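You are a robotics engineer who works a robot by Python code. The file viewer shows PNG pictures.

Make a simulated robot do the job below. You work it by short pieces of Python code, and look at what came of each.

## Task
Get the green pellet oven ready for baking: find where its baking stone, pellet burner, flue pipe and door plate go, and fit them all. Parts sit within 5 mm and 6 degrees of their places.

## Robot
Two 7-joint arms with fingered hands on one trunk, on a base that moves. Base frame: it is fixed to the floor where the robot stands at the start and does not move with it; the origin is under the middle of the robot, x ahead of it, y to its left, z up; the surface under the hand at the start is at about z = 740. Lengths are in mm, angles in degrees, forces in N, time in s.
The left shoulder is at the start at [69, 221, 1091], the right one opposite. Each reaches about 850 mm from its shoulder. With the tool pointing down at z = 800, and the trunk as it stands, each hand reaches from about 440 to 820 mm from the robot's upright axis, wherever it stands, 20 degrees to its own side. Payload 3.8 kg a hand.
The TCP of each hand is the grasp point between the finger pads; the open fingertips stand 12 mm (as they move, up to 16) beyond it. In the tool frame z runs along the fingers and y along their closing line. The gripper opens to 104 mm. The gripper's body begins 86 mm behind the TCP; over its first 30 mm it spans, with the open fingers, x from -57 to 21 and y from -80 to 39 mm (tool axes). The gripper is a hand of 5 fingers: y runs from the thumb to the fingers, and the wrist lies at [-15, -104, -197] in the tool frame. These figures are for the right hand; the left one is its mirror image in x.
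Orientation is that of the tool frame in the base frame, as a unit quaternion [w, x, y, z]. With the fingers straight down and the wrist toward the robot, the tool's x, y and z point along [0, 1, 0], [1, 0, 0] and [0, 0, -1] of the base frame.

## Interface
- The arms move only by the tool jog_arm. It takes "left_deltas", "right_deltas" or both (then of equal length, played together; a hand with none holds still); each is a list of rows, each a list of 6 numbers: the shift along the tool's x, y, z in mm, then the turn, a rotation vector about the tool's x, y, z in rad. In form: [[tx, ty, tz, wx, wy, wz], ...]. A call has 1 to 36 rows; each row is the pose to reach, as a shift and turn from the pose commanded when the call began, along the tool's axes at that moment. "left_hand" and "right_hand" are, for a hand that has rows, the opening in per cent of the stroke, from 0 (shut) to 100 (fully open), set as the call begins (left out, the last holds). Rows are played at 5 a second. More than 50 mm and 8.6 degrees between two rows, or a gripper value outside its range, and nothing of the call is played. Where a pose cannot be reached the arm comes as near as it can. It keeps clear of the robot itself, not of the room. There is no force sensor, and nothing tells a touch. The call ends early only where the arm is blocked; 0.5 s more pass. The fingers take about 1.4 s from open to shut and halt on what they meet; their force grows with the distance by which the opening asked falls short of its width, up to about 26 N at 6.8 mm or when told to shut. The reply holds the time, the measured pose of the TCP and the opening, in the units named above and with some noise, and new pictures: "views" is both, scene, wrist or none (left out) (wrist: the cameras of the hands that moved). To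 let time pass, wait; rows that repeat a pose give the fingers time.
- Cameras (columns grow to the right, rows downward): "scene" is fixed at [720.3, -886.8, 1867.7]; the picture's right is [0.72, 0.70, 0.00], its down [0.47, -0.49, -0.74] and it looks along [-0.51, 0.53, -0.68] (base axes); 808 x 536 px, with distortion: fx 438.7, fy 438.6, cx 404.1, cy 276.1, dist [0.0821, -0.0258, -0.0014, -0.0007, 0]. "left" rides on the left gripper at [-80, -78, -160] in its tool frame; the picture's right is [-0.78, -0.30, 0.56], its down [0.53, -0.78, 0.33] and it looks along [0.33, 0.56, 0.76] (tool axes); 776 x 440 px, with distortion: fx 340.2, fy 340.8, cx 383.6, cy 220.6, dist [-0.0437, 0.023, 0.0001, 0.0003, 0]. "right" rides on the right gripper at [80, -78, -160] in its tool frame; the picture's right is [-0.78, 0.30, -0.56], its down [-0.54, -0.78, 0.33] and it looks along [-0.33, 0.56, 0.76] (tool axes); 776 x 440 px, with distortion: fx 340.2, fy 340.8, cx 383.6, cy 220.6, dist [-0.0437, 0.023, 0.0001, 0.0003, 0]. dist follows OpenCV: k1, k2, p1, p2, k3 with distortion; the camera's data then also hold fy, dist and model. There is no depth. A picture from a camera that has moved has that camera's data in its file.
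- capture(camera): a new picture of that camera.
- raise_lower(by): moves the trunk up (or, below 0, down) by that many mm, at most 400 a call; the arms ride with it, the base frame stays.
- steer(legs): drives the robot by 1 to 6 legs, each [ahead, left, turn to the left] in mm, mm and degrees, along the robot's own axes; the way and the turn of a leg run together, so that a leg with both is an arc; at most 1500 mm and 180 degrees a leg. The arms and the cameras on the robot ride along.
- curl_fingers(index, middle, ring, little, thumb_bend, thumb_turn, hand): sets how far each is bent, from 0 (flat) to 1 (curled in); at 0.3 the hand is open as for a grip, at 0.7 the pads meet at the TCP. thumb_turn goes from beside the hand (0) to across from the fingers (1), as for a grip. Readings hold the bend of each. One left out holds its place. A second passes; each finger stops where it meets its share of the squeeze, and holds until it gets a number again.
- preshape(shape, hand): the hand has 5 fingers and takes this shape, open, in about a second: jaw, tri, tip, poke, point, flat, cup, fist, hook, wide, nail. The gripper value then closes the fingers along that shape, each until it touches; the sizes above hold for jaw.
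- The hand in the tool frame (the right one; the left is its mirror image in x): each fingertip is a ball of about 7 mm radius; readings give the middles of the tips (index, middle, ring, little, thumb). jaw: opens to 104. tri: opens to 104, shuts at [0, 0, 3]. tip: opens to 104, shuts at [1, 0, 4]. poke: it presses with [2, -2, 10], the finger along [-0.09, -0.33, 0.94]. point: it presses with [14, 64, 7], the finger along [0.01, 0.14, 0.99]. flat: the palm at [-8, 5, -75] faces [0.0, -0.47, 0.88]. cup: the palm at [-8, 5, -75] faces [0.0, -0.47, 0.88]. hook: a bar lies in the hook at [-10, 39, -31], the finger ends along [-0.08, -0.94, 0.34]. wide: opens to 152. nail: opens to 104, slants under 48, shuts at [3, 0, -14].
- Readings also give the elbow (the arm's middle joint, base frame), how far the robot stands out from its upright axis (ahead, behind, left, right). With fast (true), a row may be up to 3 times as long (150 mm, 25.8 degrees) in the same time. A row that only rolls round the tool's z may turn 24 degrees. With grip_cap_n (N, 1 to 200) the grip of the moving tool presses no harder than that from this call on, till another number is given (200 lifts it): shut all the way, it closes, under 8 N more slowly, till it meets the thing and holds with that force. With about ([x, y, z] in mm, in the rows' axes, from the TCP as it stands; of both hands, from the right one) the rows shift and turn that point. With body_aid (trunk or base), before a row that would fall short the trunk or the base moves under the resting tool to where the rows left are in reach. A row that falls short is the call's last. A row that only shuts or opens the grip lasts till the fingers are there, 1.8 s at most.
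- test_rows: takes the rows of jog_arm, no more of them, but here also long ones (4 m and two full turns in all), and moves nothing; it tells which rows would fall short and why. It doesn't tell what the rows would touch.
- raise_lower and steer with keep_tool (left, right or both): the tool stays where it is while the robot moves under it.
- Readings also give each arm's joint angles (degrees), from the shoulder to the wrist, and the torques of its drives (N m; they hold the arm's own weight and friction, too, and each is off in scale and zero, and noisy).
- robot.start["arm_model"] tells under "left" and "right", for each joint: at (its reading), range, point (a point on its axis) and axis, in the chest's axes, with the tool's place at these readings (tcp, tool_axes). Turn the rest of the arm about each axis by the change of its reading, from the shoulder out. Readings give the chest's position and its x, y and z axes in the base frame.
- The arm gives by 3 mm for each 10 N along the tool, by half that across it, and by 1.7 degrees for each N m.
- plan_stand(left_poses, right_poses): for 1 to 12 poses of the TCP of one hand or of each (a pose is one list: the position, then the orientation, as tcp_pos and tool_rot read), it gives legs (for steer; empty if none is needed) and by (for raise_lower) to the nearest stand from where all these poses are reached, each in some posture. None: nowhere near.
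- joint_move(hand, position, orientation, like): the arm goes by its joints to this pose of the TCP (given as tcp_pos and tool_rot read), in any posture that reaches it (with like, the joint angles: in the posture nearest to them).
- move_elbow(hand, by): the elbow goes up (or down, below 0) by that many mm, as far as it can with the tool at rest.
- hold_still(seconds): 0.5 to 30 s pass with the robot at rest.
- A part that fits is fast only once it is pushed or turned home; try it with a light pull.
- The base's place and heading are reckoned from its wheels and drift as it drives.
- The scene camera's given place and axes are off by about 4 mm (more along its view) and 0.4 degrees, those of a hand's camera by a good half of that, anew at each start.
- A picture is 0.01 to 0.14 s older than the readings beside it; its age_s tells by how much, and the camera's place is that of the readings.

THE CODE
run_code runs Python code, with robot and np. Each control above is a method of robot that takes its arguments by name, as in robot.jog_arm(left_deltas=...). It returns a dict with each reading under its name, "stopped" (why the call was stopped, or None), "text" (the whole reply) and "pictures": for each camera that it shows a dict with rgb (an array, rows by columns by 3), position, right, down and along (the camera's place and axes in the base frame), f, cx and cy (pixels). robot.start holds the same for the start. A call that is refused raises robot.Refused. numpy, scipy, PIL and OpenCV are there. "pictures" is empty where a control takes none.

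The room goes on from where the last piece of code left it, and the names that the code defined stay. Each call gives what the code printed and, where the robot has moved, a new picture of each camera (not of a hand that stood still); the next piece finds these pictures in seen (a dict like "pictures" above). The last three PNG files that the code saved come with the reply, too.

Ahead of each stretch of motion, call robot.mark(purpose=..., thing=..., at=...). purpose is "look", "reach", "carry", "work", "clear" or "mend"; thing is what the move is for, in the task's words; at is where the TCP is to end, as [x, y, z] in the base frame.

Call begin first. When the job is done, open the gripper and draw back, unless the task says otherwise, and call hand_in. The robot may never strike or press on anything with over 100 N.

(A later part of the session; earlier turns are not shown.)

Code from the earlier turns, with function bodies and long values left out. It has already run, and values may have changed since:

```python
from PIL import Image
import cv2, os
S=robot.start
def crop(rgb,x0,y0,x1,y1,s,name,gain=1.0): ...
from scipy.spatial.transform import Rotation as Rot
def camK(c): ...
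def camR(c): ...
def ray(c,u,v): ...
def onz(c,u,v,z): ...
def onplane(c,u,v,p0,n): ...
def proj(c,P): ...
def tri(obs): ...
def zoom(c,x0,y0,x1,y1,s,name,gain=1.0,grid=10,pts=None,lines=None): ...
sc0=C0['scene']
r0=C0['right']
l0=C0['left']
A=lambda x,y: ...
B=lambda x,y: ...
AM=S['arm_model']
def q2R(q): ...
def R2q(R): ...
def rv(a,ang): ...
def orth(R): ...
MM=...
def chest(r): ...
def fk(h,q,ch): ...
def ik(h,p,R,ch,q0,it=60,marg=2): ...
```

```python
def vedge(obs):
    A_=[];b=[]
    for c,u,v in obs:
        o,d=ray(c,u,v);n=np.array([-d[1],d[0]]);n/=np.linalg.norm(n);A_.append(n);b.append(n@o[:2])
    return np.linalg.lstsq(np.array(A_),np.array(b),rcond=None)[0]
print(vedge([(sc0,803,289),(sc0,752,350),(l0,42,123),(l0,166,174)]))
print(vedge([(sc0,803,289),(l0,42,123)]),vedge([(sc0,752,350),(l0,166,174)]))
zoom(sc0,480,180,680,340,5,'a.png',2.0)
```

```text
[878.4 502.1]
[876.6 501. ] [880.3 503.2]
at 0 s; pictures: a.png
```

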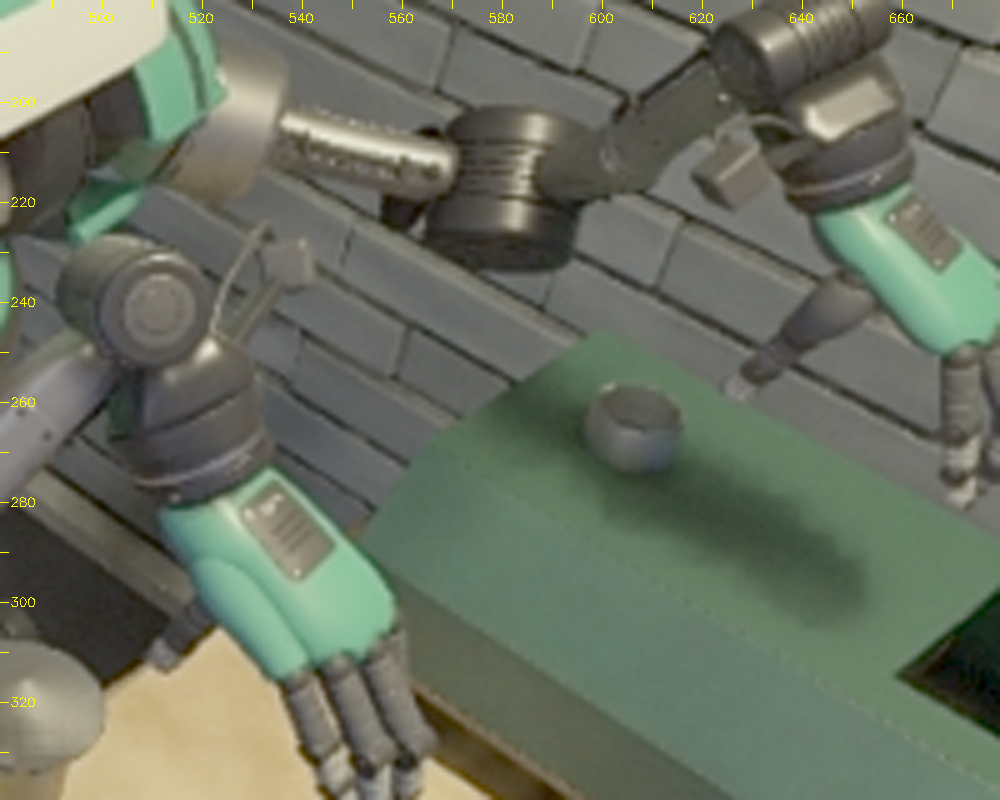

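```python
TH=-7.3
U=rv([0,0,1],TH)@np.array([1.,0,0]); V=rv([0,0,1],TH)@np.array([0,1.,0]); Z=np.array([0,0,1.])
W=lambda u,v,z:U*u+V*v+Z*z
toW=lambda p:np.array([np.dot(p,U),np.dot(p,V),p[2]])
def tool(zd,yd):
    z=np.array(zd,float);z/=np.linalg.norm(z);y=np.array(yd,float);y=y-z*(y@z);y/=np.linalg.norm(y);return np.stack([np.cross(y,z),y,z],1)
def chest_at(u,v,hd,dz=0,base=None):
    c,R=base or chest(S); Rz=rv([0,0,1],hd); return W(u,v,0)+Rz@c+Z*dz,Rz@R
rngs=np.random.default_rng(0)
def iks(h,p,R,ch,n=30):
    out=[];rg=MM[h]['rng']
    for i in range(n):
        q,e,ea,pts=ik(h,p,R,ch,rngs.uniform(rg[:,0],rg[:,1]))
        if e<1 and ea<.5: out.append((q,pts))
    return out
ch=chest_at(-190,0,TH)
for name,p in dict(pick=W(290,75,760),pickdeep=W(220,75,760),ins0=W(130,373,812),ins1=W(280,373,812)).items():
    print(name)
    for q,pts in iks('left',p,tool(U,-Z),ch,14): print('  ',q,'elbow',toW(pts[3]))
print(proj(r0,[[343,-197,1015],[343-42,-197,1015],[343+42,-197,1015],[343+30,-197,738]]))
```

```text
pick
   [ -17.5  -19.   -22.3  122.6  -35.1  -46.3 -170. ] elbow [-231.   115.   840.3]
   [ 20.6  30.3 -56.6 122.6 156.7  75.9  65. ] elbow [-65.1 347.1 832.1]
   [ -17.4  -18.9  -22.3  122.6  -35.1  -46.4 -169.8] elbow [-230.9  115.6  840. ]
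   [-17.8 -19.8 -22.  122.6 145.   45.9   9.2] elbow [-231.7  111.7  842.1]
   [ 112.7    9.2 -144.7  122.6 -159.7   78.2  144.7] elbow [ 169.   250.6 1121.9]
   [ 110.3   12.3 -142.6  122.6 -161.4   79.4  141.3] elbow [ 168.1  265.6 1110.3]
pickdeep
   [  -0.2   26.5  -50.7  130.9  -37.5  -72.7 -121.4] elbow [-159.7  330.7  821.6]
   [ 108.8    5.6 -144.7  130.9 -159.9   90.6  150.1] elbow [ 171.7  232.4 1102.2]
   [-12.9  14.7 -40.5 130.9 138.2  63.   46. ] elbow [-221.5  276.5  820.8]
   [-36.  -21.  -26.9 130.9 140.2  36.8   8.1] elbow [-302.5  103.8  892.1]
   [ 109.2    5.  -145.   130.9 -159.5   90.4  150.8] elbow [ 171.7  229.3 1104.4]
ins0
ins1
   [  2.2 107.8 -36.9 133.4 162.   36.5 119. ] elbow [ -86.   504.5 1158.4]
   [ 107.7  103.9 -132.4  133.4    2.2  -33.2 -101.2] elbow [-168.1  509.7 1066.4]
   [   1.8  -17.6   36.6  133.4 -153.9   73.5  -40.4] elbow [-147.6  149.2  807.7]
   [119.1 -19.7 142.1 133.3 -20.4 -79.8  41.5] elbow [ 153.8  139.4 1152.4]
   [ 122.8  108.8 -145.   133.4    7.7  -33.7 -111.8] elbow [-185.6  502.9 1040.6]
   [  4.6 -21.   38.8 133.4  24.8 -75.2 136. ] elbow [-134.1  133.5  811.2]
[[254.7 499.5]
 [211.2 605.1]
 [287.1 420.4]
 [208.7 403.7]]
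at 0 s; pictures: none, as the robot has not moved
```

```python
Rs=tool(U,-Z)
ps=[list(map(float,p))+R2q(Rs) for p in (W(290,75,760),W(220,75,760),W(130,373,812),W(280,373,812))]
r=robot.plan_stand(left_poses=ps); print(r['text'])
def cost(h,q,pts,ch):
    rg=MM[h]['rng']; m=np.minimum(q-rg[:,0],rg[:,1]-q)
    return m.min()
for dz,pitch in ((150,8),(260,3)):
  for (u,v,hd) in ((-190,0,TH),(-190,100,TH),(-190,100,20),(-190,0,20)):
    c=np.array([29.8*pitch/12,0,1099.1]);Rc=rv([0,1,0],pitch)
    ch=chest_at(u,v,hd,dz,(c,Rc)); print(dz,u,v,hd)
    q=np.array([0,20,-40,110,150,60,60.])
    for name,p in dict(pick=W(290,75,760),pickdeep=W(220,75,760),mid=W(130,200,812),ins0=W(130,373,812),ins1=W(280,373,812)).items():
        q,e,ea,pts=ik('left',p,Rs,ch,q); print('   ',name,q,round(e,1),toW(pts[3]))
```

```text
legs: [[-75.0, 0.0, 0.0]]
by: 100.0
150 -190 0 -7.3
    pick [  2.6  15.2 -44.   93.4 138.   47.4  68.4] 0.0 [-136.6  277.9  955.9]
    pickdeep [ -7.4  18.5 -45.8 101.3 129.7  49.5  73.5] 0.0 [-186.4  293.7  964.8]
    mid [-31.1  45.9 -34.9 126.1 127.3  48.3  85.9] 0.0 [-248.   419.  1061.4]
    ins0 [-58.6  74.3  -5.6 120.5 118.3  39.4 126.3] 0.0 [-194.2  501.5 1184.3]
    ins1 [-10.6  67.3 -29.1 107.8 153.5  27.5  93.7] 0.0 [-146.5  484.8 1115.9]
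150 -190 100 -7.3
    pick [  8.1   1.  -50.2  80.5 130.   52.4  72.4] 0.0 [-111.5  303.2  951.4]
    pickdeep [ -0.8   4.6 -54.   88.7 123.6  56.   76. ] 0.0 [-158.7  320.6  951.6]
    mid [-20.   31.3 -50.1 120.6 123.6  58.   78. ] 0.0 [-236.7  453.4 1004.1]
    ins0 [-34.3  63.2 -31.1 126.1 127.2  47.2 103.4] 0.0 [-210.   574.8 1119.1]
    ins1 [ -4.6  53.8 -35.3 113.  156.7  40.   78.4] 0.0 [-148.   546.5 1056.6]
150 -190 100 20
    pick [ 15.  -15.3 -64.8  59.2 131.   41.2  66.4] 0.0 [-150.8  253.4  972.7]
    pickdeep [  5.9  -6.  -68.2  74.1 127.7  45.6  66.2] 0.0 [-211.7  272.3  956.1]
    mid [ -3.3  24.3 -63.9 112.5 137.9  48.6  56.9] 0.0 [-319.8  389.5  969.5]
    ins0 [  1.   48.9 -51.6 118.  156.6  33.8  59.8] 0.0 [-339.3  502.  1033.5]
    ins1 [  78.9   28.5 -127.6   95.1  162.    42.8  116.9] 3.9 [ -73.7  542.4 1139.1]
150 -190 0 20
    pick [ 15.7  -0.5 -60.4  74.5 144.2  38.5  55.9] 0.0 [-178.2  222.9  956.6]
    pickdeep [  6.5   7.9 -62.   87.6 139.   41.2  58. ] 0.0 [-239.8  239.   950.7]
    mid [ -2.2  38.2 -55.1 118.  149.5  40.6  56.3] 0.0 [-336.7  354.8 1000.1]
    ins0 [  7.8  61.5 -51.2 112.9 162.   21.8  67.9] 0.0 [-335.4  450.  1083.9]
    ins1 [  72.4   42.4 -114.    90.8  162.    26.9  104.6] 0.0 [-137.   475.1 1132. ]
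260 -190 0 -7.3
    pick [  5.6   4.9 -43.6  58.8 115.5  33.1  94.5] 0.0 [-108.5  225.6 1065.8]
    pickdeep [ -4.4   9.1 -45.6  69.2 111.2  37.5  96.9] 0.0 [-160.2  246.1 1065.3]
    mid [-25.9  33.8 -38.8  99.  113.6  37.6  99.8] 0.0 [-245.   368.1 1124.6]
    ins0 [-33.5  51.4 -25.8  93.8  98.6  25.7 132. ] 0.0 [-236.2  441.1 1186.7]
    ins1 [ -5.   46.4 -35.   79.9 128.4  15.8 105.2] 0.0 [-148.6  420.9 1142.2]
260 -190 100 -7.3
    pick [ 14.8 -10.1 -51.6  38.1 110.   39.5 105. ] 0.0 [ -67.   246.8 1083.6]
    pickdeep [  3.4  -4.7 -53.6  52.9 108.4  44.8 102.2] 0.0 [-123.4  273.4 1068.3]
    mid [-18.7  22.7 -49.5  93.8 113.6  46.7  94.1] 0.0 [-227.7  413.  1091.6]
    ins0 [-25.9  45.8 -38.9  98.9 112.8  36.  112.3] 0.0 [-227.6  517.3 1156. ]
    ins1 [ -2.9  38.5 -40.4  85.4 137.1  27.1  90.8] 0.0 [-145.2  487.7 1115.6]
260 -190 100 20
    pick [ 27.1 -21.  -99.4  25.2 139.2  34.5 107.4] 41.9 [ -97.9  247.9 1115.9]
    pickdeep [ 17.1 -21.  -90.   26.2 119.6  38.3 112.1] 1.6 [-132.2  229.8 1103.1]
    mid [ 12.   21.5 -85.   85.8 130.5  46.6  90.1] 0.0 [-244.7  410.1 1078.6]
    ins0 [ 17.4  42.1 -79.5  90.7 130.3  30.5  99.4] 0.0 [-272.7  502.1 1129.7]
    ins1 [ 32.3  22.1 -79.6  65.6 148.   21.9  87.6] 0.0 [-160.9  457.2 1114.5]
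260 -190 0 20
    pick [ 22.3 -19.  -62.   21.   95.6  22.2 114.3] 0.0 [-104.6  158.2 1109.1]
    pickdeep [  5.   -5.2 -55.3  51.3 105.6  23.9  89.8] 0.0 [-202.5  185.4 1069.3]
    mid [ -9.8  24.  -47.8  90.8 133.8  21.8  64.3] 0.0 [-331.8  286.9 1084. ]
    ins0 [ -0.9  40.5 -43.7  85.2 149.9   6.6  64.8] 0.0 [-324.8  375.1 1121. ]
    ins1 [ 29.7  25.9 -65.3  58.8 162.    6.8  65.9] 0.0 [-177.7  371.5 1117.6]
at 0 s; pictures: scene
```

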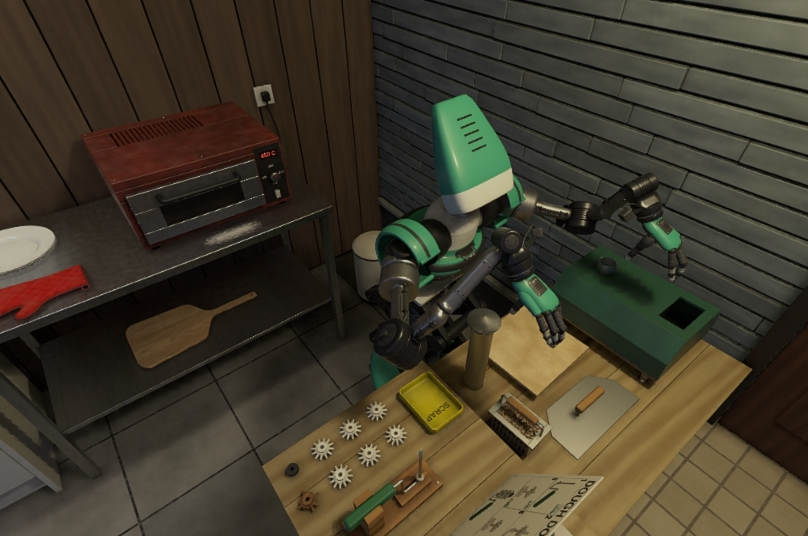

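```python
last=None
def show(r,keys=None):
    global last
    last=r
    print('t',r['t'],'stopped',r['stopped'])
    for h in ('left','right'):
        print(h,'tcpW',toW(np.array(r[h+'_tcp_pos'])),'open',r[h+'_opening'],'q',r[h+'_joint angles'],'elbowW',toW(np.array(r[h+'_elbow'])))
    print('base',r['robot x, y, heading'],'out',r['stands out'],'chest',r['chest position'],r['chest axes'][2],'travel',r['trunk travel left (down, up)'])
robot.mark(purpose='reach',thing='baking stone',at=[float(x) for x in W(230,75,760)])
r=robot.raise_lower(by=150); show(r)
if r['stands out'][1]<=345:
    r=robot.steer(legs=[[-190,0,0]]); show(r); print(r['text'])
cl1=robot.capture(camera='left')['pictures']['left']; cr1=robot.capture(camera='right')['pictures']['right']
```

```text
t 2.4 stopped None
left tcpW [ 530.3  301.4 1219.1] open 103.7 q [69.2, 31.2, -24.9, 94.3, 40.5, -108.2, 24.8] elbowW [ 220.6  393.  1175.3]
right tcpW [ 482.  -125.7 1246.4] open 103.8 q [90.3, 52.4, -52.5, 114.7, -109.3, 102.9, -127.5] elbowW [ 275.  -409.1 1261.3]
base [-0.5, 0.9, 0.1] out [640.0, 341.0, 438.0, 516.0] chest [-15.2, 0.7, 1251.4] [0.0484, -0.0001, 0.9988] travel [-325.0, 131.0]
t 4.1 stopped None
left tcpW [ 342.6  276.7 1218.7] open 103.7 q [69.2, 31.2, -24.9, 94.4, 40.5, -108.2, 24.8] elbowW [  32.3  370.  1175. ]
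right tcpW [ 296.  -147.4 1246.2] open 103.8 q [90.5, 52.1, -52.6, 114.6, -109.3, 103.3, -127.6] elbowW [  86.4 -428.3 1267.4]
base [-187.5, 2.9, 0.1] out [643.0, 349.0, 438.0, 515.0] chest [-203.1, -0.4, 1254.0] [0.0514, 0.0001, 0.9987] travel [-324.0, 132.0]
t: 4.1
left_tcp_pos: [375.0, 230.9, 1218.7]
left_tool_rot: [-0.001, 0.706, 0.709, -0.001]
left_opening: 103.7
left_shape: jaw
left_bend: [0.3, 0.3, 0.3, 0.3, 0.3, 0.97]
left_fingertips: [[-5.7, 58.2, 3.3], [11.0, 59.3, 3.8], [27.8, 59.7, -0.1], [42.6, 56.3, -19.1], [0.6, -58.8, 2.0]]
left_joint angles: [69.2, 31.2, -24.9, 94.4, 40.5, -108.2, 24.8]
left_joint torques: [16.22, 1.76, 4.51, 3.77, -0.18, 0.62, -0.03]
left_elbow: [79.1, 362.9, 1175.0]
right_tcp_pos: [274.9, -183.8, 1246.2]
right_tool_rot: [-0.002, 0.706, 0.708, -0.002]
right_opening: 103.8
right_shape: jaw
right_bend: [0.3, 0.3, 0.3, 0.3, 0.3, 0.97]
right_fingertips: [[5.9, 57.8, 2.9], [-11.1, 59.4, 3.4], [-28.5, 58.2, -0.7], [-42.7, 56.9, -18.7], [-0.7, -58.8, 1.7]]
right_joint angles: [90.5, 52.1, -52.6, 114.6, -109.3, 103.3, -127.6]
right_joint torques: [18.25, -0.06, 6.88, -0.1, -0.21, -0.38, -0.2]
right_elbow: [31.3, -435.8, 1267.4]
trunk travel left (down, up): [-324.0, 132.0]
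robot x, y, heading: [-187.5, 2.9, 0.1]
stands out: [643.0, 349.0, 438.0, 515.0]
chest position: [-203.1, -0.4, 1254.0]
chest axes: [[0.9987, 0.0014, -0.0514], [-0.0014, 1.0, 0.0], [0.0514, 0.0001, 0.9987]]
at 4 s; pictures: scene, right, left
```

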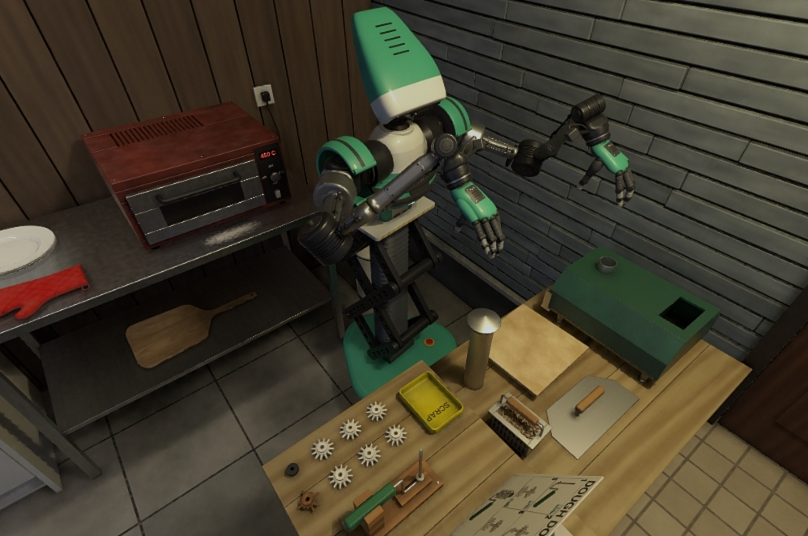

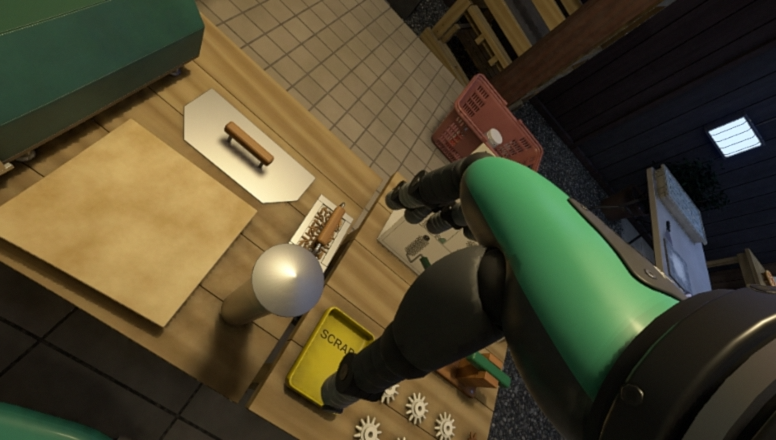

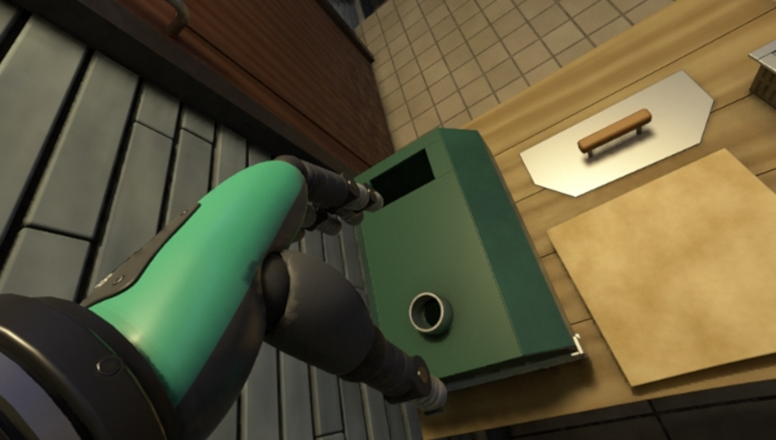

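```python
cs1=seen['scene']
zoom(cl1,400,270,660,440,4.5,'a.png',1.8)
zoom(cs1,470,260,610,400,8,'b.png',1.6)
zoom(cr1,0,90,340,420,3.2,'c.png',1.6)
```

```text
at 4 s; pictures: a.png, b.png, c.png
```

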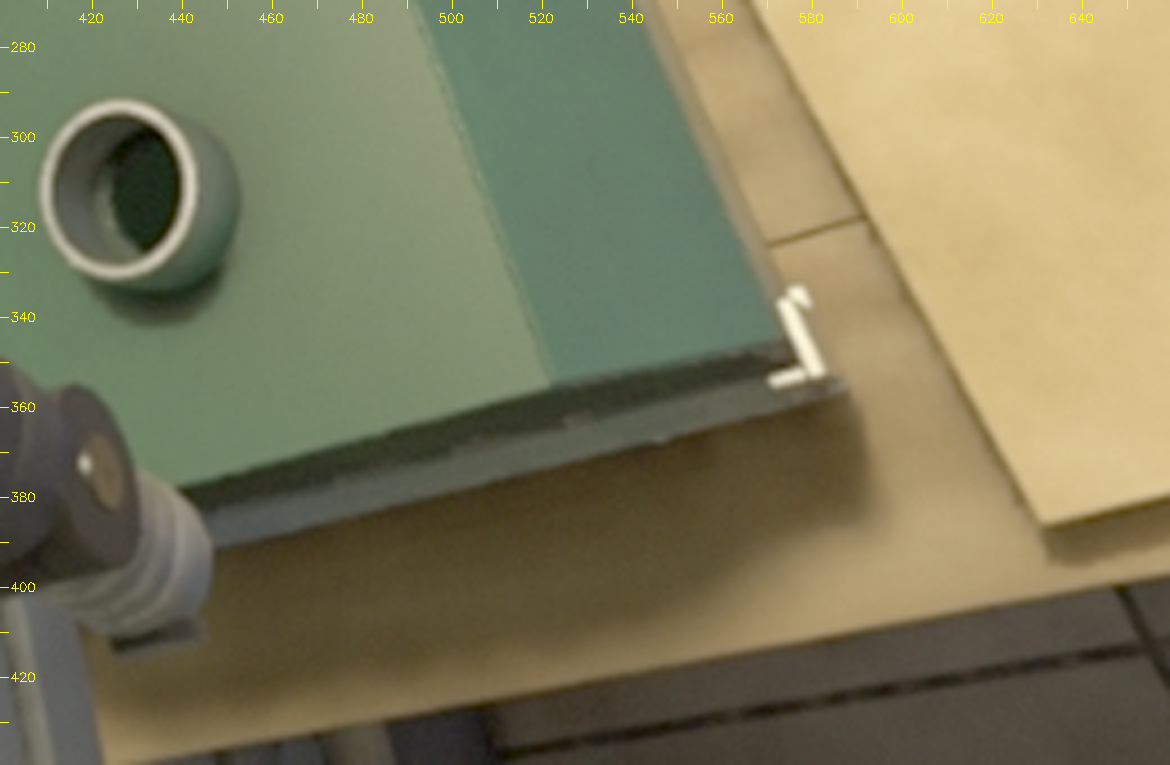

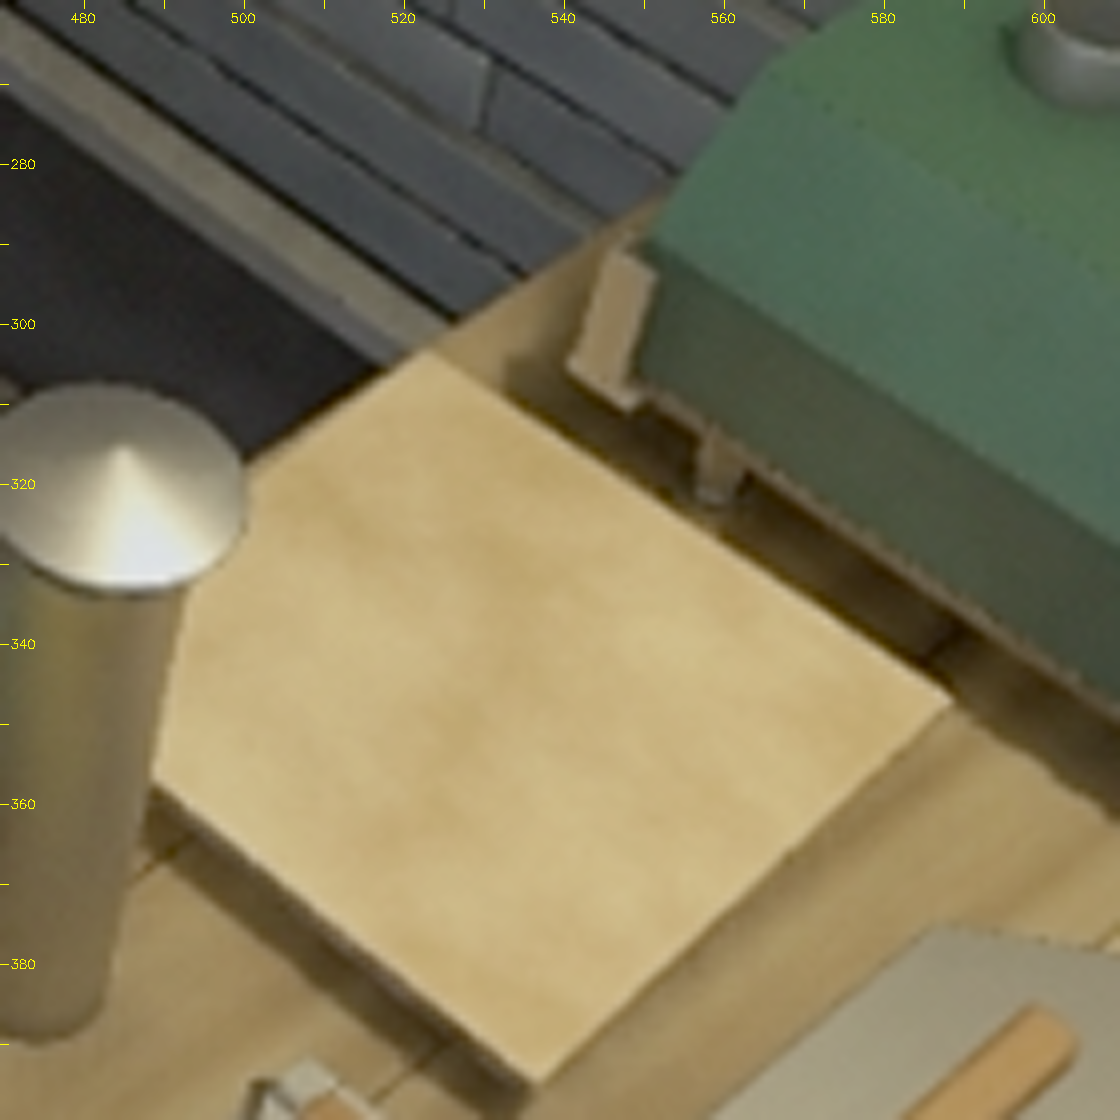

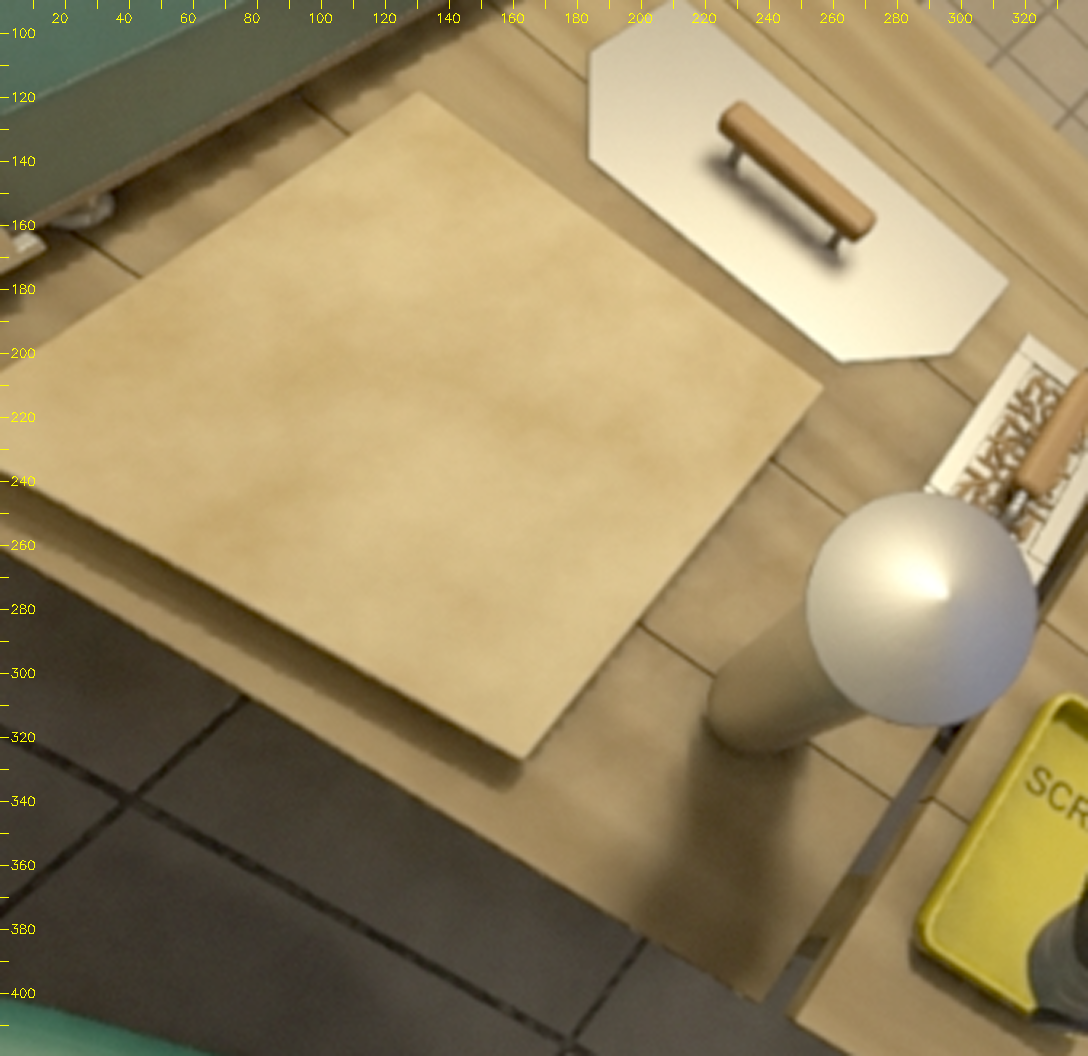

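```python
def T(name,obs):
    p,e=tri(obs); print(name,toW(p),e); return p
sNL=T('stone NL',[(cs1,523,303),(cl1,631.5,386.3)])
sFL=T('stone FL',[(cs1,588.7,346.7),(cl1,547,230),(cr1,131,118)])
sFR=T('stone FR',[(cs1,536.5,394.7),(cl1,724.5,148.5),(cr1,257,210)])
print('stone NR',toW(onz(cr1,163.4,327,765)),toW(onz(cl1,631.5,386.3,765)),toW(onz(cl1,547,230,765)),toW(onz(cr1,131,118,765)),toW(onz(cr1,257,210,765)),toW(onz(cl1,724.5,148.5,765)))
T('flue tip',[(cs1,485,315.5),(cr1,295.5,275.5)])
T('flue cap',[(cs1,483.6,320.5),(cr1,287.6,279.5)])
T('flue base',[(cs1,473.5,382.5),(cr1,238.5,308.5)])
T('collar top',[(cs1,607.5,261),(cl1,426.2,311.5)])
T('roof FR',[(cs1,566.6,267.5),(cl1,522,355)])
T('eave FR',[(cs1,551.5,289.5),(cl1,573,344)])
T('guide top front',[(cs1,546,290),(cl1,583,353)])
print('table edge',toW(onz(cl1,648,400,738)),toW(onz(cl1,423,439,738)),toW(onz(cr1,0,260,738)),toW(onz(cr1,238,402,738)))
print('ledge',[toW(onz(cl1,588,356,z)) for z in (780,790,800)],toW(onz(cl1,447,391,790)))
zoom(cl1,500,50,776,260,4,'a.png',1.3)
```

```text
stone NL [252.5 195.8 766. ] [2.1, 2.1]
stone FL [504.6 203.  771.8] [1.4, 3.3, 2.8]
stone FR [514.2 -59.  770.9] [1.7, 4.0, 3.1]
stone NR [265.6 -67.2 765. ] [250.6 194.9 765. ] [504.4 201.1 765. ] [509.5 208.8 765. ] [519.2 -56.4 765. ] [513.1 -63.5 765. ]
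flue tip [ 357.9 -145.8 1025.1] [0.1, 0.1]
flue cap [ 356.1 -144.7 1003.4] [0.4, 0.4]
flue base [ 358.8 -145.8  726. ] [1.0, 1.0]
collar top [394.3 379.5 952.5] [0.3, 0.3]
roof FR [315.3 287.6 921.9] [3.1, 3.1]
eave FR [316.2 234.5 856.1] [2.7, 2.7]
guide top front [302.8 228.2 847.2] [1.8, 1.8]
table edge [229.8 184.6 738. ] [237.7 548.  738. ] [235.3 155.6 738. ] [ 231.7 -237.7  738. ]
ledge [array([299.1, 227.8, 780. ]), array([298.7, 227.1, 790. ]), array([298.3, 226.5, 800. ])] [301.7 453.4 790. ]
at 4 s; pictures: a.png
```

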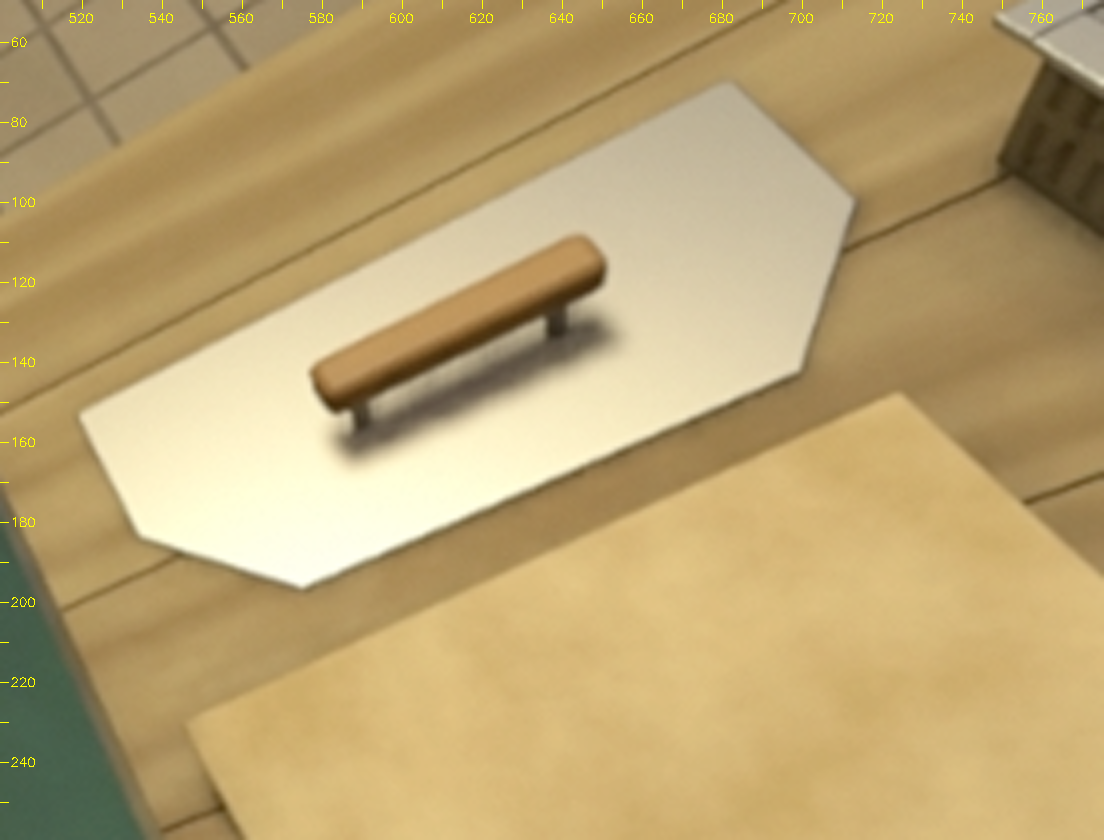

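```python
from scipy.spatial.transform import Slerp, RotationSpline
from scipy.interpolate import CubicSpline, PchipInterpolator
CAMT={'left':dict(p=np.array([-80,-78,-160.])),'right':dict(p=np.array([80,-78,-160.]))}
def pose(r,h): return np.array(r[h+'_tcp_pos'],float),q2R(r[h+'_tool_rot'])
for h,c in (('left',l0),('right',r0)):
    p,R=pose(S,h); CAMT[h]['p']=R.T@(c['position']-p); CAMT[h]['R']=R.T@camR(c); print(h,CAMT[h]['p'])
def vcam(h,p,R):
    c=dict(l0 if h=='left' else r0); Rc=R@CAMT[h]['R']
    c.update(position=p+R@CAMT[h]['p'],right=Rc[:,0],down=Rc[:,1],along=Rc[:,2]); return c
def box(u0,u1,v0,v1,z0,z1):
    L=[[W(u0,v0,z),W(u1,v0,z),W(u1,v1,z),W(u0,v1,z),W(u0,v0,z)] for z in (z0,z1)]
    return L+[[W(u,v,z0),W(u,v,z1)] for u in (u0,u1) for v in (v0,v1)]
hexa=lambda u:[W(u,373+dv,z) for dv,z in ((-143,790),(143,790),(143,862),(92,924),(-92,924),(-143,862),(-143,790))]
WIRE=[hexa(318),hexa(693)]+box(256,510,-62,200,756,767)+[[W(233,-238,738),W(233,545,738)]]
def preview(h,p,R,wire=None):
    c=vcam(h,p,R); im=np.ascontiguousarray((c['rgb']*0.6).astype(np.uint8))
    for L in (wire or WIRE):
        for a,b in zip(L[:-1],L[1:]):
            P=np.linspace(a,b,12); q=(P-c['position'])@camR(c); ok=(q[:,2]>20)&(np.hypot(q[:,0],q[:,1])<1.6*q[:,2]); uv=proj(c,P)
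            for i in range(11):
                if ok[i] and ok[i+1]: cv2.line(im,tuple(map(int,uv[i])),tuple(map(int,uv[i+1])),(0,255,255),2)
    return im
def handR(yaw,pitch,roll):
    # tool z along U, turned by yaw (left +), pitched down by pitch; roll 0 = y up, 90 = y to the left, 180 = y down
    return rv(Z,yaw)@rv(V,pitch)@rv(U,-roll)@tool(U,Z)
ch=chest(last); q=np.array(last['left_joint angles']); ims=[]
for p,R in ((W(260,320,1060),handR(0,55,40)),(W(200,345,870),handR(0,20,85)),(W(185,200,790),handR(0,5,130)),(W(190,70,770),handR(0,0,180))):
    q,e,ea,pts=ik('left',p,R,ch,q); print(q,e,'elbow',toW(pts[3]),'wrist',toW(pts[5]),'cam',toW(vcam('left',p,R)['position'])); ims.append(preview('left',p,R))
Image.fromarray(np.vstack([np.hstack(ims[:2]),np.hstack(ims[2:])])).save('a.png')
```

```text
left [ -80.6  -78.7 -159.4]
right [  80.9  -78.6 -158.8]
[  0.3  43.5  -5.2 137.   -2.5 -73.4  73.5] 0.0009553852156577424 elbow [-196.7  397.9 1037.2] wrist [  73.4  264.4 1170.1] cam [ 161.6  207.7 1185.7]
[-26.5  -6.8   6.9 112.9 -75.4 -22.  150.5] 0.003924094743806411 elbow [-302.6  152.3  984.8] wrist [  6.4 242.2 914.8] cam [ 75.3 259.6 993.5]
[-31.  -21.   -1.  107.2 -61.2 -19.  170. ] 14.331217908175692 elbow [-303.5   77.4 1009.6] wrist [ -4.3 135.4 884.8] cam [ 36.  191.5 915.8]
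[-32.1 -21.  -10.7 101.2 -15.7 -16.4 170. ] 4.6702413891203 elbow [-306.9   72.3 1013.9] wrist [ -9.1  66.  873.4] cam [ 30.6 150.6 848.7]
at 4 s; pictures: a.png
```

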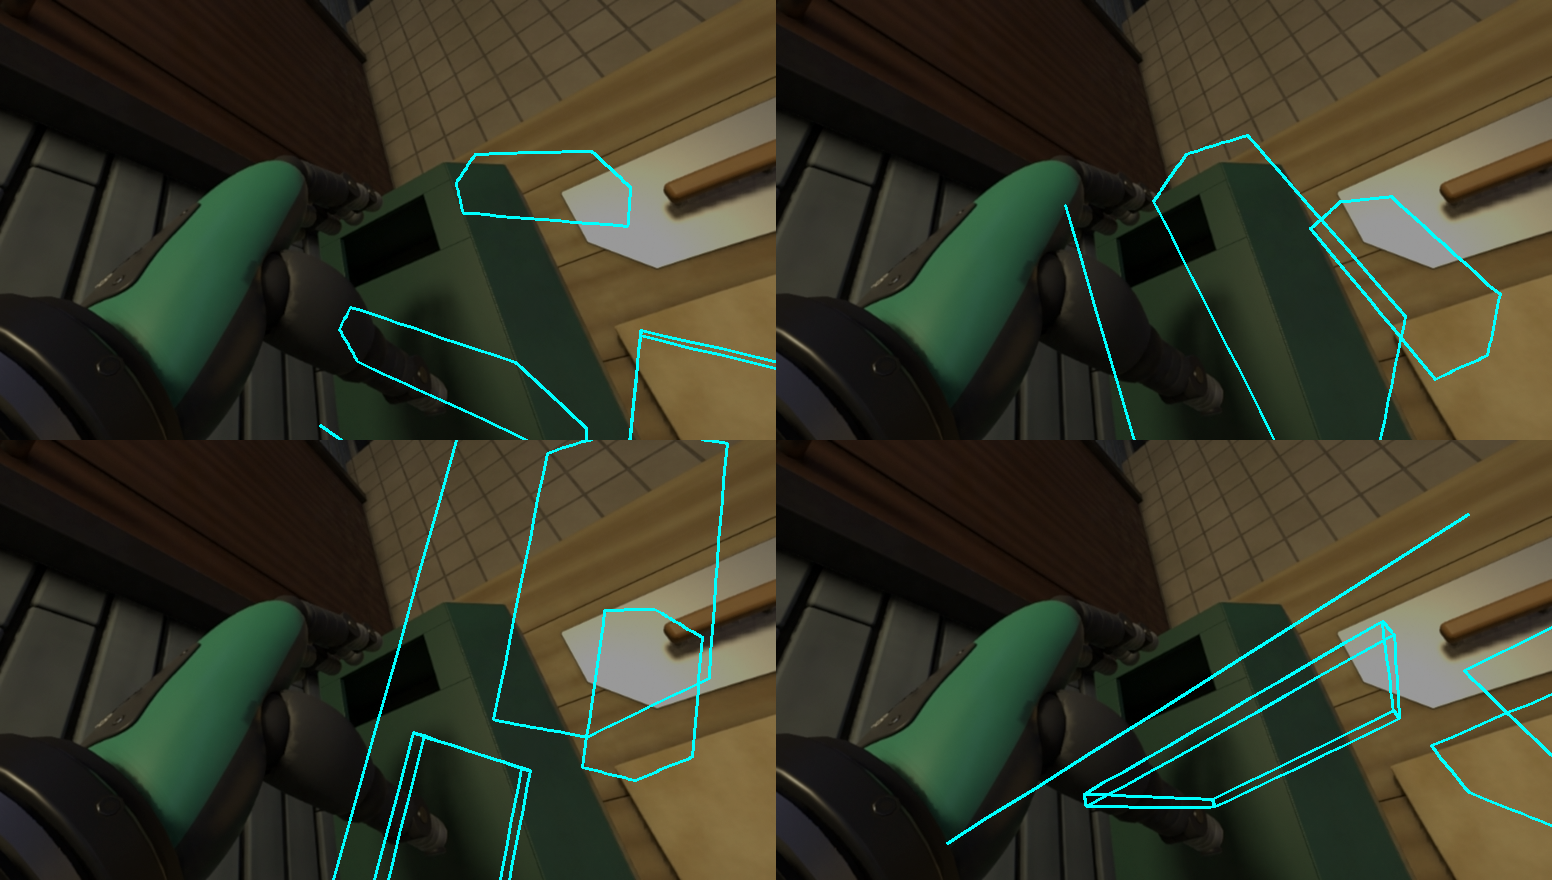

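```python
ch=chest(last); q=np.array(last['left_joint angles']); ims=[]
for p,R in ((W(270,320,1090),handR(0,60,-25)),(W(230,320,960),handR(0,25,-70)),(W(195,190,850),handR(0,5,-115)),(W(190,70,770),handR(0,0,-180))):
    q,e,ea,pts=ik('left',p,R,ch,q); print(q,e,'elbow',toW(pts[3]),'wrist',toW(pts[5]),'cam',toW(vcam('left',p,R)['position'])); ims.append(preview('left',p,R))
Image.fromarray(np.vstack([np.hstack(ims[:2]),np.hstack(ims[2:])])).save('a.png')
```

```text
[  0.9  52.1  12.4 125.2  62.  -52.4 -14. ] 0.002097975355423375 elbow [-198.   433.5 1076.9] wrist [  94.9  377.8 1216.7] cam [  99.1  280.3 1175.3]
[ -21.    35.2   16.7  112.2  112.1  -43.9 -135.1] 0.0009183321504961666 elbow [-281.6  362.8 1026.8] wrist [  42.1  423.3 1023.8] cam [ 42.2 366.4 934.4]
[ -29.    26.2   -3.9  114.7   79.2  -27.9 -170. ] 26.350705186245186 elbow [-319.9  309.5 1013.3] wrist [ -3.7 282.1 925.8] cam [ 32.8 295.4 824.3]
[ -31.   -18.1  -14.3  100.3  -32.9  -18.  -169.8] 0.00040119809110101537 elbow [-306.9   84.6 1007.8] wrist [ -7.3  54.9 874.5] cam [ 30.6 150.6 848.7]
at 4 s; pictures: a.png
```

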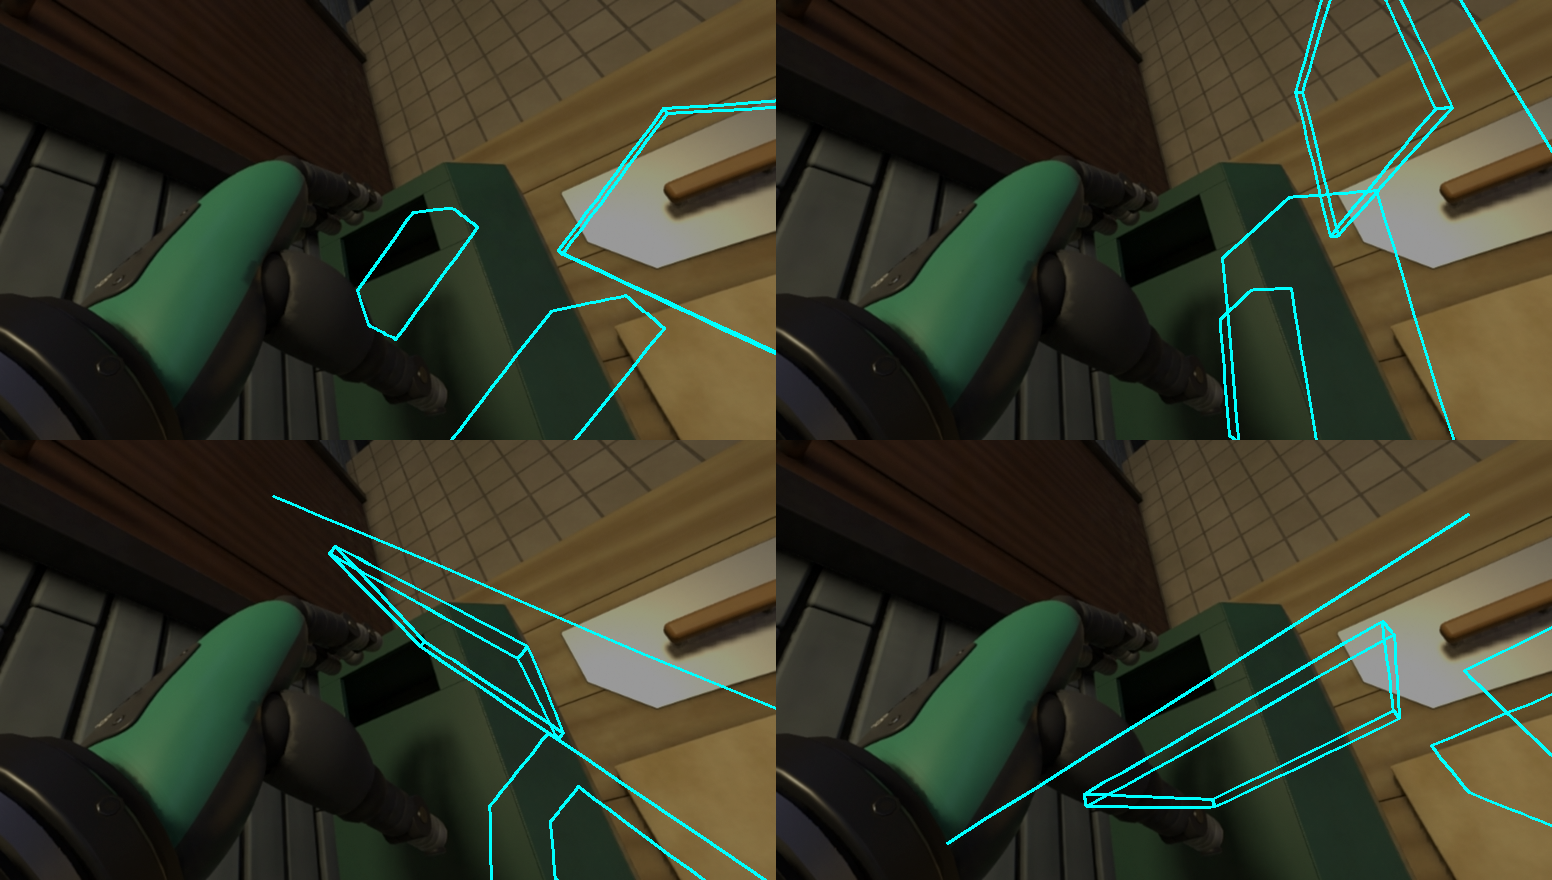

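```python
ch=chest(last); q0=np.array(last['left_joint angles']); ims=[]
pg=W(190,70,765); Rg=handR(0,0,180)
for seed in ([0,20,-45,100,-42,-47,-112],[0,20,-45,100,138,47,68]):
    q1,e,ea,pts=ik('left',pg,Rg,ch,seed); print('goal',q1,e,toW(pts[3]))
    row=[]
    for s in (.25,.5,.65,.8):
        p,R,pts,_=fk('left',q0+(q1-q0)*s,ch); c=vcam('left',p,R)
        print(s,'tcp',toW(p),'z',np.round([R[:,2]@U,R[:,2]@V,R[2,2]],2).tolist(),'y',np.round([R[:,1]@U,R[:,1]@V,R[2,1]],2).tolist(),'cam',toW(c['position']))
        row.append(cv2.resize(preview('left',p,R),None,fx=.5,fy=.5))
    ims.append(np.hstack(row))
Image.fromarray(np.vstack(ims)).save('a.png')
```

```text
goal [  -7.6   20.   -49.9   99.2  -46.   -46.2 -109.6] 0.0006392084554501856 [-233.3  271.8  971.2]
0.25 tcp [ 369.9  296.4 1054.4] z [0.03, 0.53, -0.85] y [0.96, -0.26, -0.13] cam [ 267.2  167.7 1159. ]
0.5 tcp [351.8 283.7 921.5] z [0.31, 0.83, -0.46] y [0.67, -0.53, -0.51] cam [195.5 180.8 976.8]
0.65 tcp [323.8 247.  859.4] z [0.58, 0.78, -0.23] y [0.4, -0.52, -0.75] cam [142.4 191.5 905. ]
0.8 tcp [280.3 185.1 809.5] z [0.84, 0.53, -0.07] y [0.15, -0.35, -0.92] cam [ 92.5 189.6 862.5]
goal [ -7.6  20.  -49.9  99.2 134.   46.2  70.4] 0.0006391441471050436 [-233.3  271.7  971.2]
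0.25 tcp [ 364.3   86.  1102.9] z [-0.04, -0.62, -0.78] y [0.99, -0.11, 0.04] cam [ 283.1  131.4 1274.4]
0.5 tcp [ 334.3  -20.5 1068.7] z [-0.01, -1.0, -0.03] y [0.99, -0.0, -0.16] cam [ 271.1  136.5 1165.8]
0.65 tcp [ 331.   -15.6 1031.8] z [0.28, -0.88, 0.38] y [0.88, 0.08, -0.46] cam [ 246.4  155.7 1071.4]
0.8 tcp [313.   21.2 941.5] z [0.7, -0.54, 0.47] y [0.61, 0.1, -0.79] cam [184.5 166.8 961. ]
at 4 s; pictures: a.png
```

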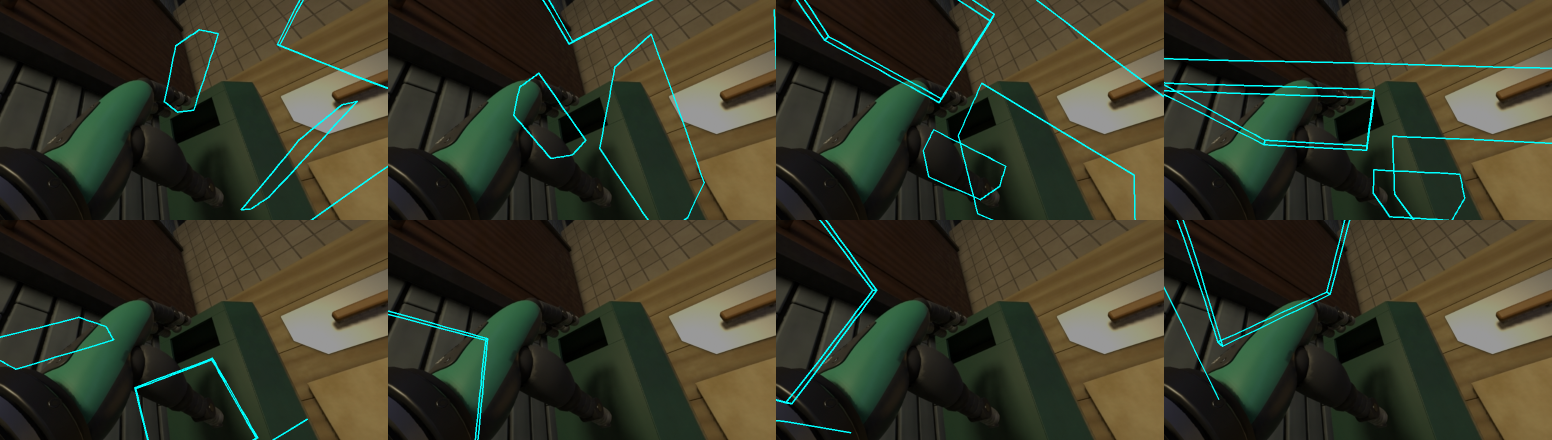

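```python
CMD={}
def sync(r,hands=('left','right')):
    for h in hands: CMD[h]=pose(r,h)
sync(last)
def ang(R1,R2): return np.degrees(np.linalg.norm(Rot.from_matrix(R1.T@R2).as_rotvec()))
def path(start,wps,step=35,astep=7,smooth=True,ease=True,n=None):
    P=[start[0]]+[np.array(w[0],float) for w in wps]; Rs=[start[1]]+[w[1] for w in wps]
    d=[max(np.linalg.norm(P[i+1]-P[i])/step,ang(Rs[i],Rs[i+1])/astep,1e-3) for i in range(len(P)-1)]
    t=np.r_[0,np.cumsum(d)]; RR=Rot.from_matrix(np.array(Rs))
    if smooth and len(P)>2: fp=PchipInterpolator(t,np.array(P)); fr=RotationSpline(t,RR)
    else: fp=lambda s:np.array([np.interp(s,t,np.array(P)[:,k]) for k in range(3)]).T; fr=Slerp(t,RR)
    s=np.linspace(0,t[-1],600); pp=fp(s); rr=fr(s)
    dl=np.maximum(np.linalg.norm(np.diff(pp,axis=0),axis=1)/step,np.degrees((rr[:-1].inv()*rr[1:]).magnitude())/astep)
    L=np.r_[0,np.cumsum(dl)]
    N=n or int(np.ceil(L[-1]+(1.2 if ease and L[-1]>2 else 0)-1e-6)); N=max(N,1)
    w=np.ones(N)
    if ease and N>=4: w[0]=.5;w[-1]=.35;w[-2]=.8
    ss=np.interp(np.cumsum(w)/w.sum()*L[-1],L,s); ss=np.clip(ss,0,t[-1])
    return list(zip(fp(ss),fr(ss).as_matrix()))
def rows(h,poses):
    p0,R0=CMD[h]
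    return [[float(x) for x in np.r_[R0.T@(p-p0),Rot.from_matrix(R0.T@R).as_rotvec()]] for p,R in poses]
def test(h,poses):
    r=robot.test_rows(**{h+'_deltas':rows(h,poses)}); print(len(poses),'rows:',r['text'])
def sim(h,poses,r=None,every=3):
    r=r or last; ch=chest(r); q=np.array(r[h+'_joint angles'])
    for i,(p,R) in enumerate(poses):
        q,e,ea,pts=ik(h,p,R,ch,q)
        if i%every==0 or i==len(poses)-1: print(i,toW(p),q,round(e,1),'elbow',toW(pts[3]),'wrist',toW(pts[5]))
def go(h,poses,hand=None,quiet=False,**kw):
    global last
    k={h+'_deltas':rows(h,poses)}
    if hand is not None: k[h+'_hand']=hand
    r=robot.jog_arm(**k,**kw); last=r
    CMD[h]=poses[-1]; p,R=pose(r,h)
    print(h,'t',r['t'],'stopped',r['stopped'],'tcpW',toW(p),'err',toW(p-CMD[h][0]),'angerr',np.degrees(toW(Rot.from_matrix(R@CMD[h][1].T).as_rotvec())),'open',r[h+'_opening'])
    if not quiet: print('   q',r[h+'_joint angles'],'tq',r[h+'_joint torques'],'elbow',toW(np.array(r[h+'_elbow'])),'out',r['stands out'])
    if r['stopped']: print(r['text']); CMD[h]=(p,R)
    return r
def cap(n):
    return robot.capture(camera=n)['pictures'][n]
def mark(purpose,thing,p): robot.mark(purpose=purpose,thing=thing,at=[round(float(x),1) for x in p])
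def toolW(z,y): return tool(W(*z),W(*y))
R_a=toolW((0.1,.55,-.83),(.95,-.28,-.1))
R_b=toolW((0.62,.72,-.30),(.30,-.55,-.78))
p_b=W(205,320,885)
P1=path(CMD['left'],[(W(290,325,1070),R_a),(p_b,R_b)],step=40,astep=7.5)
sim('left',P1); test('left',P1)
print(toW(vcam('left',p_b,R_b)['position']))
Image.fromarray(preview('left',p_b,R_b)).save('a.png')
```

```text
0 [ 338.   282.4 1204.7] [  66.9   33.   -25.5   96.8   40.3 -107.1   22.6] 0.0 elbow [  26.5  375.8 1165.7] wrist [ 233.3  277.5 1402.4]
3 [ 310.4  313.9 1125.2] [ 53.5  44.3 -29.4 110.1  37.4 -98.   10. ] 0.0 elbow [ -31.3  413.8 1132.7] wrist [ 202.1  271.6 1316.4]
6 [ 285.1  325.1 1057.1] [ 43.   53.5 -35.8 119.7  30.4 -87.9   0.1] 0.0 elbow [ -81.3  438.4 1123.8] wrist [ 168.5  254.7 1234.6]
9 [261.1 324.7 997.3] [ 36.5  59.6 -44.3 124.6  22.4 -79.5 -10.5] 0.0 elbow [-113.3  451.5 1125.7] wrist [ 137.   241.  1163.5]
12 [237.5 323.3 944.2] [ 32.4  63.4 -53.  126.2  14.8 -72.9 -22.9] 0.0 elbow [-133.3  458.2 1128.7] wrist [ 107.1  234.6 1102.9]
15 [214.1 321.1 899.6] [ 29.7  65.6 -61.4 126.    7.  -68.2 -36.4] 0.0 elbow [-146.2  461.2 1129.6] wrist [  76.3  231.4 1051.4]
17 [205. 320. 885.] [ 28.8  66.2 -64.5 125.8   3.7 -66.8 -41.5] 0.0 elbow [-150.5  461.9 1129.7] wrist [  63.4  230.8 1033.5]
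18 rows: every row is in reach
left fingertips at the last pose, as now bent (base frame): [[252.0, 262.0, 837.0], [264.0, 254.0, 846.0], [273.0, 243.0, 856.0], [269.0, 225.0, 872.0], [230.0, 329.0, 931.0]]
[ 24.7 281.3 948.8]
at 4 s; pictures: scene, a.png
```

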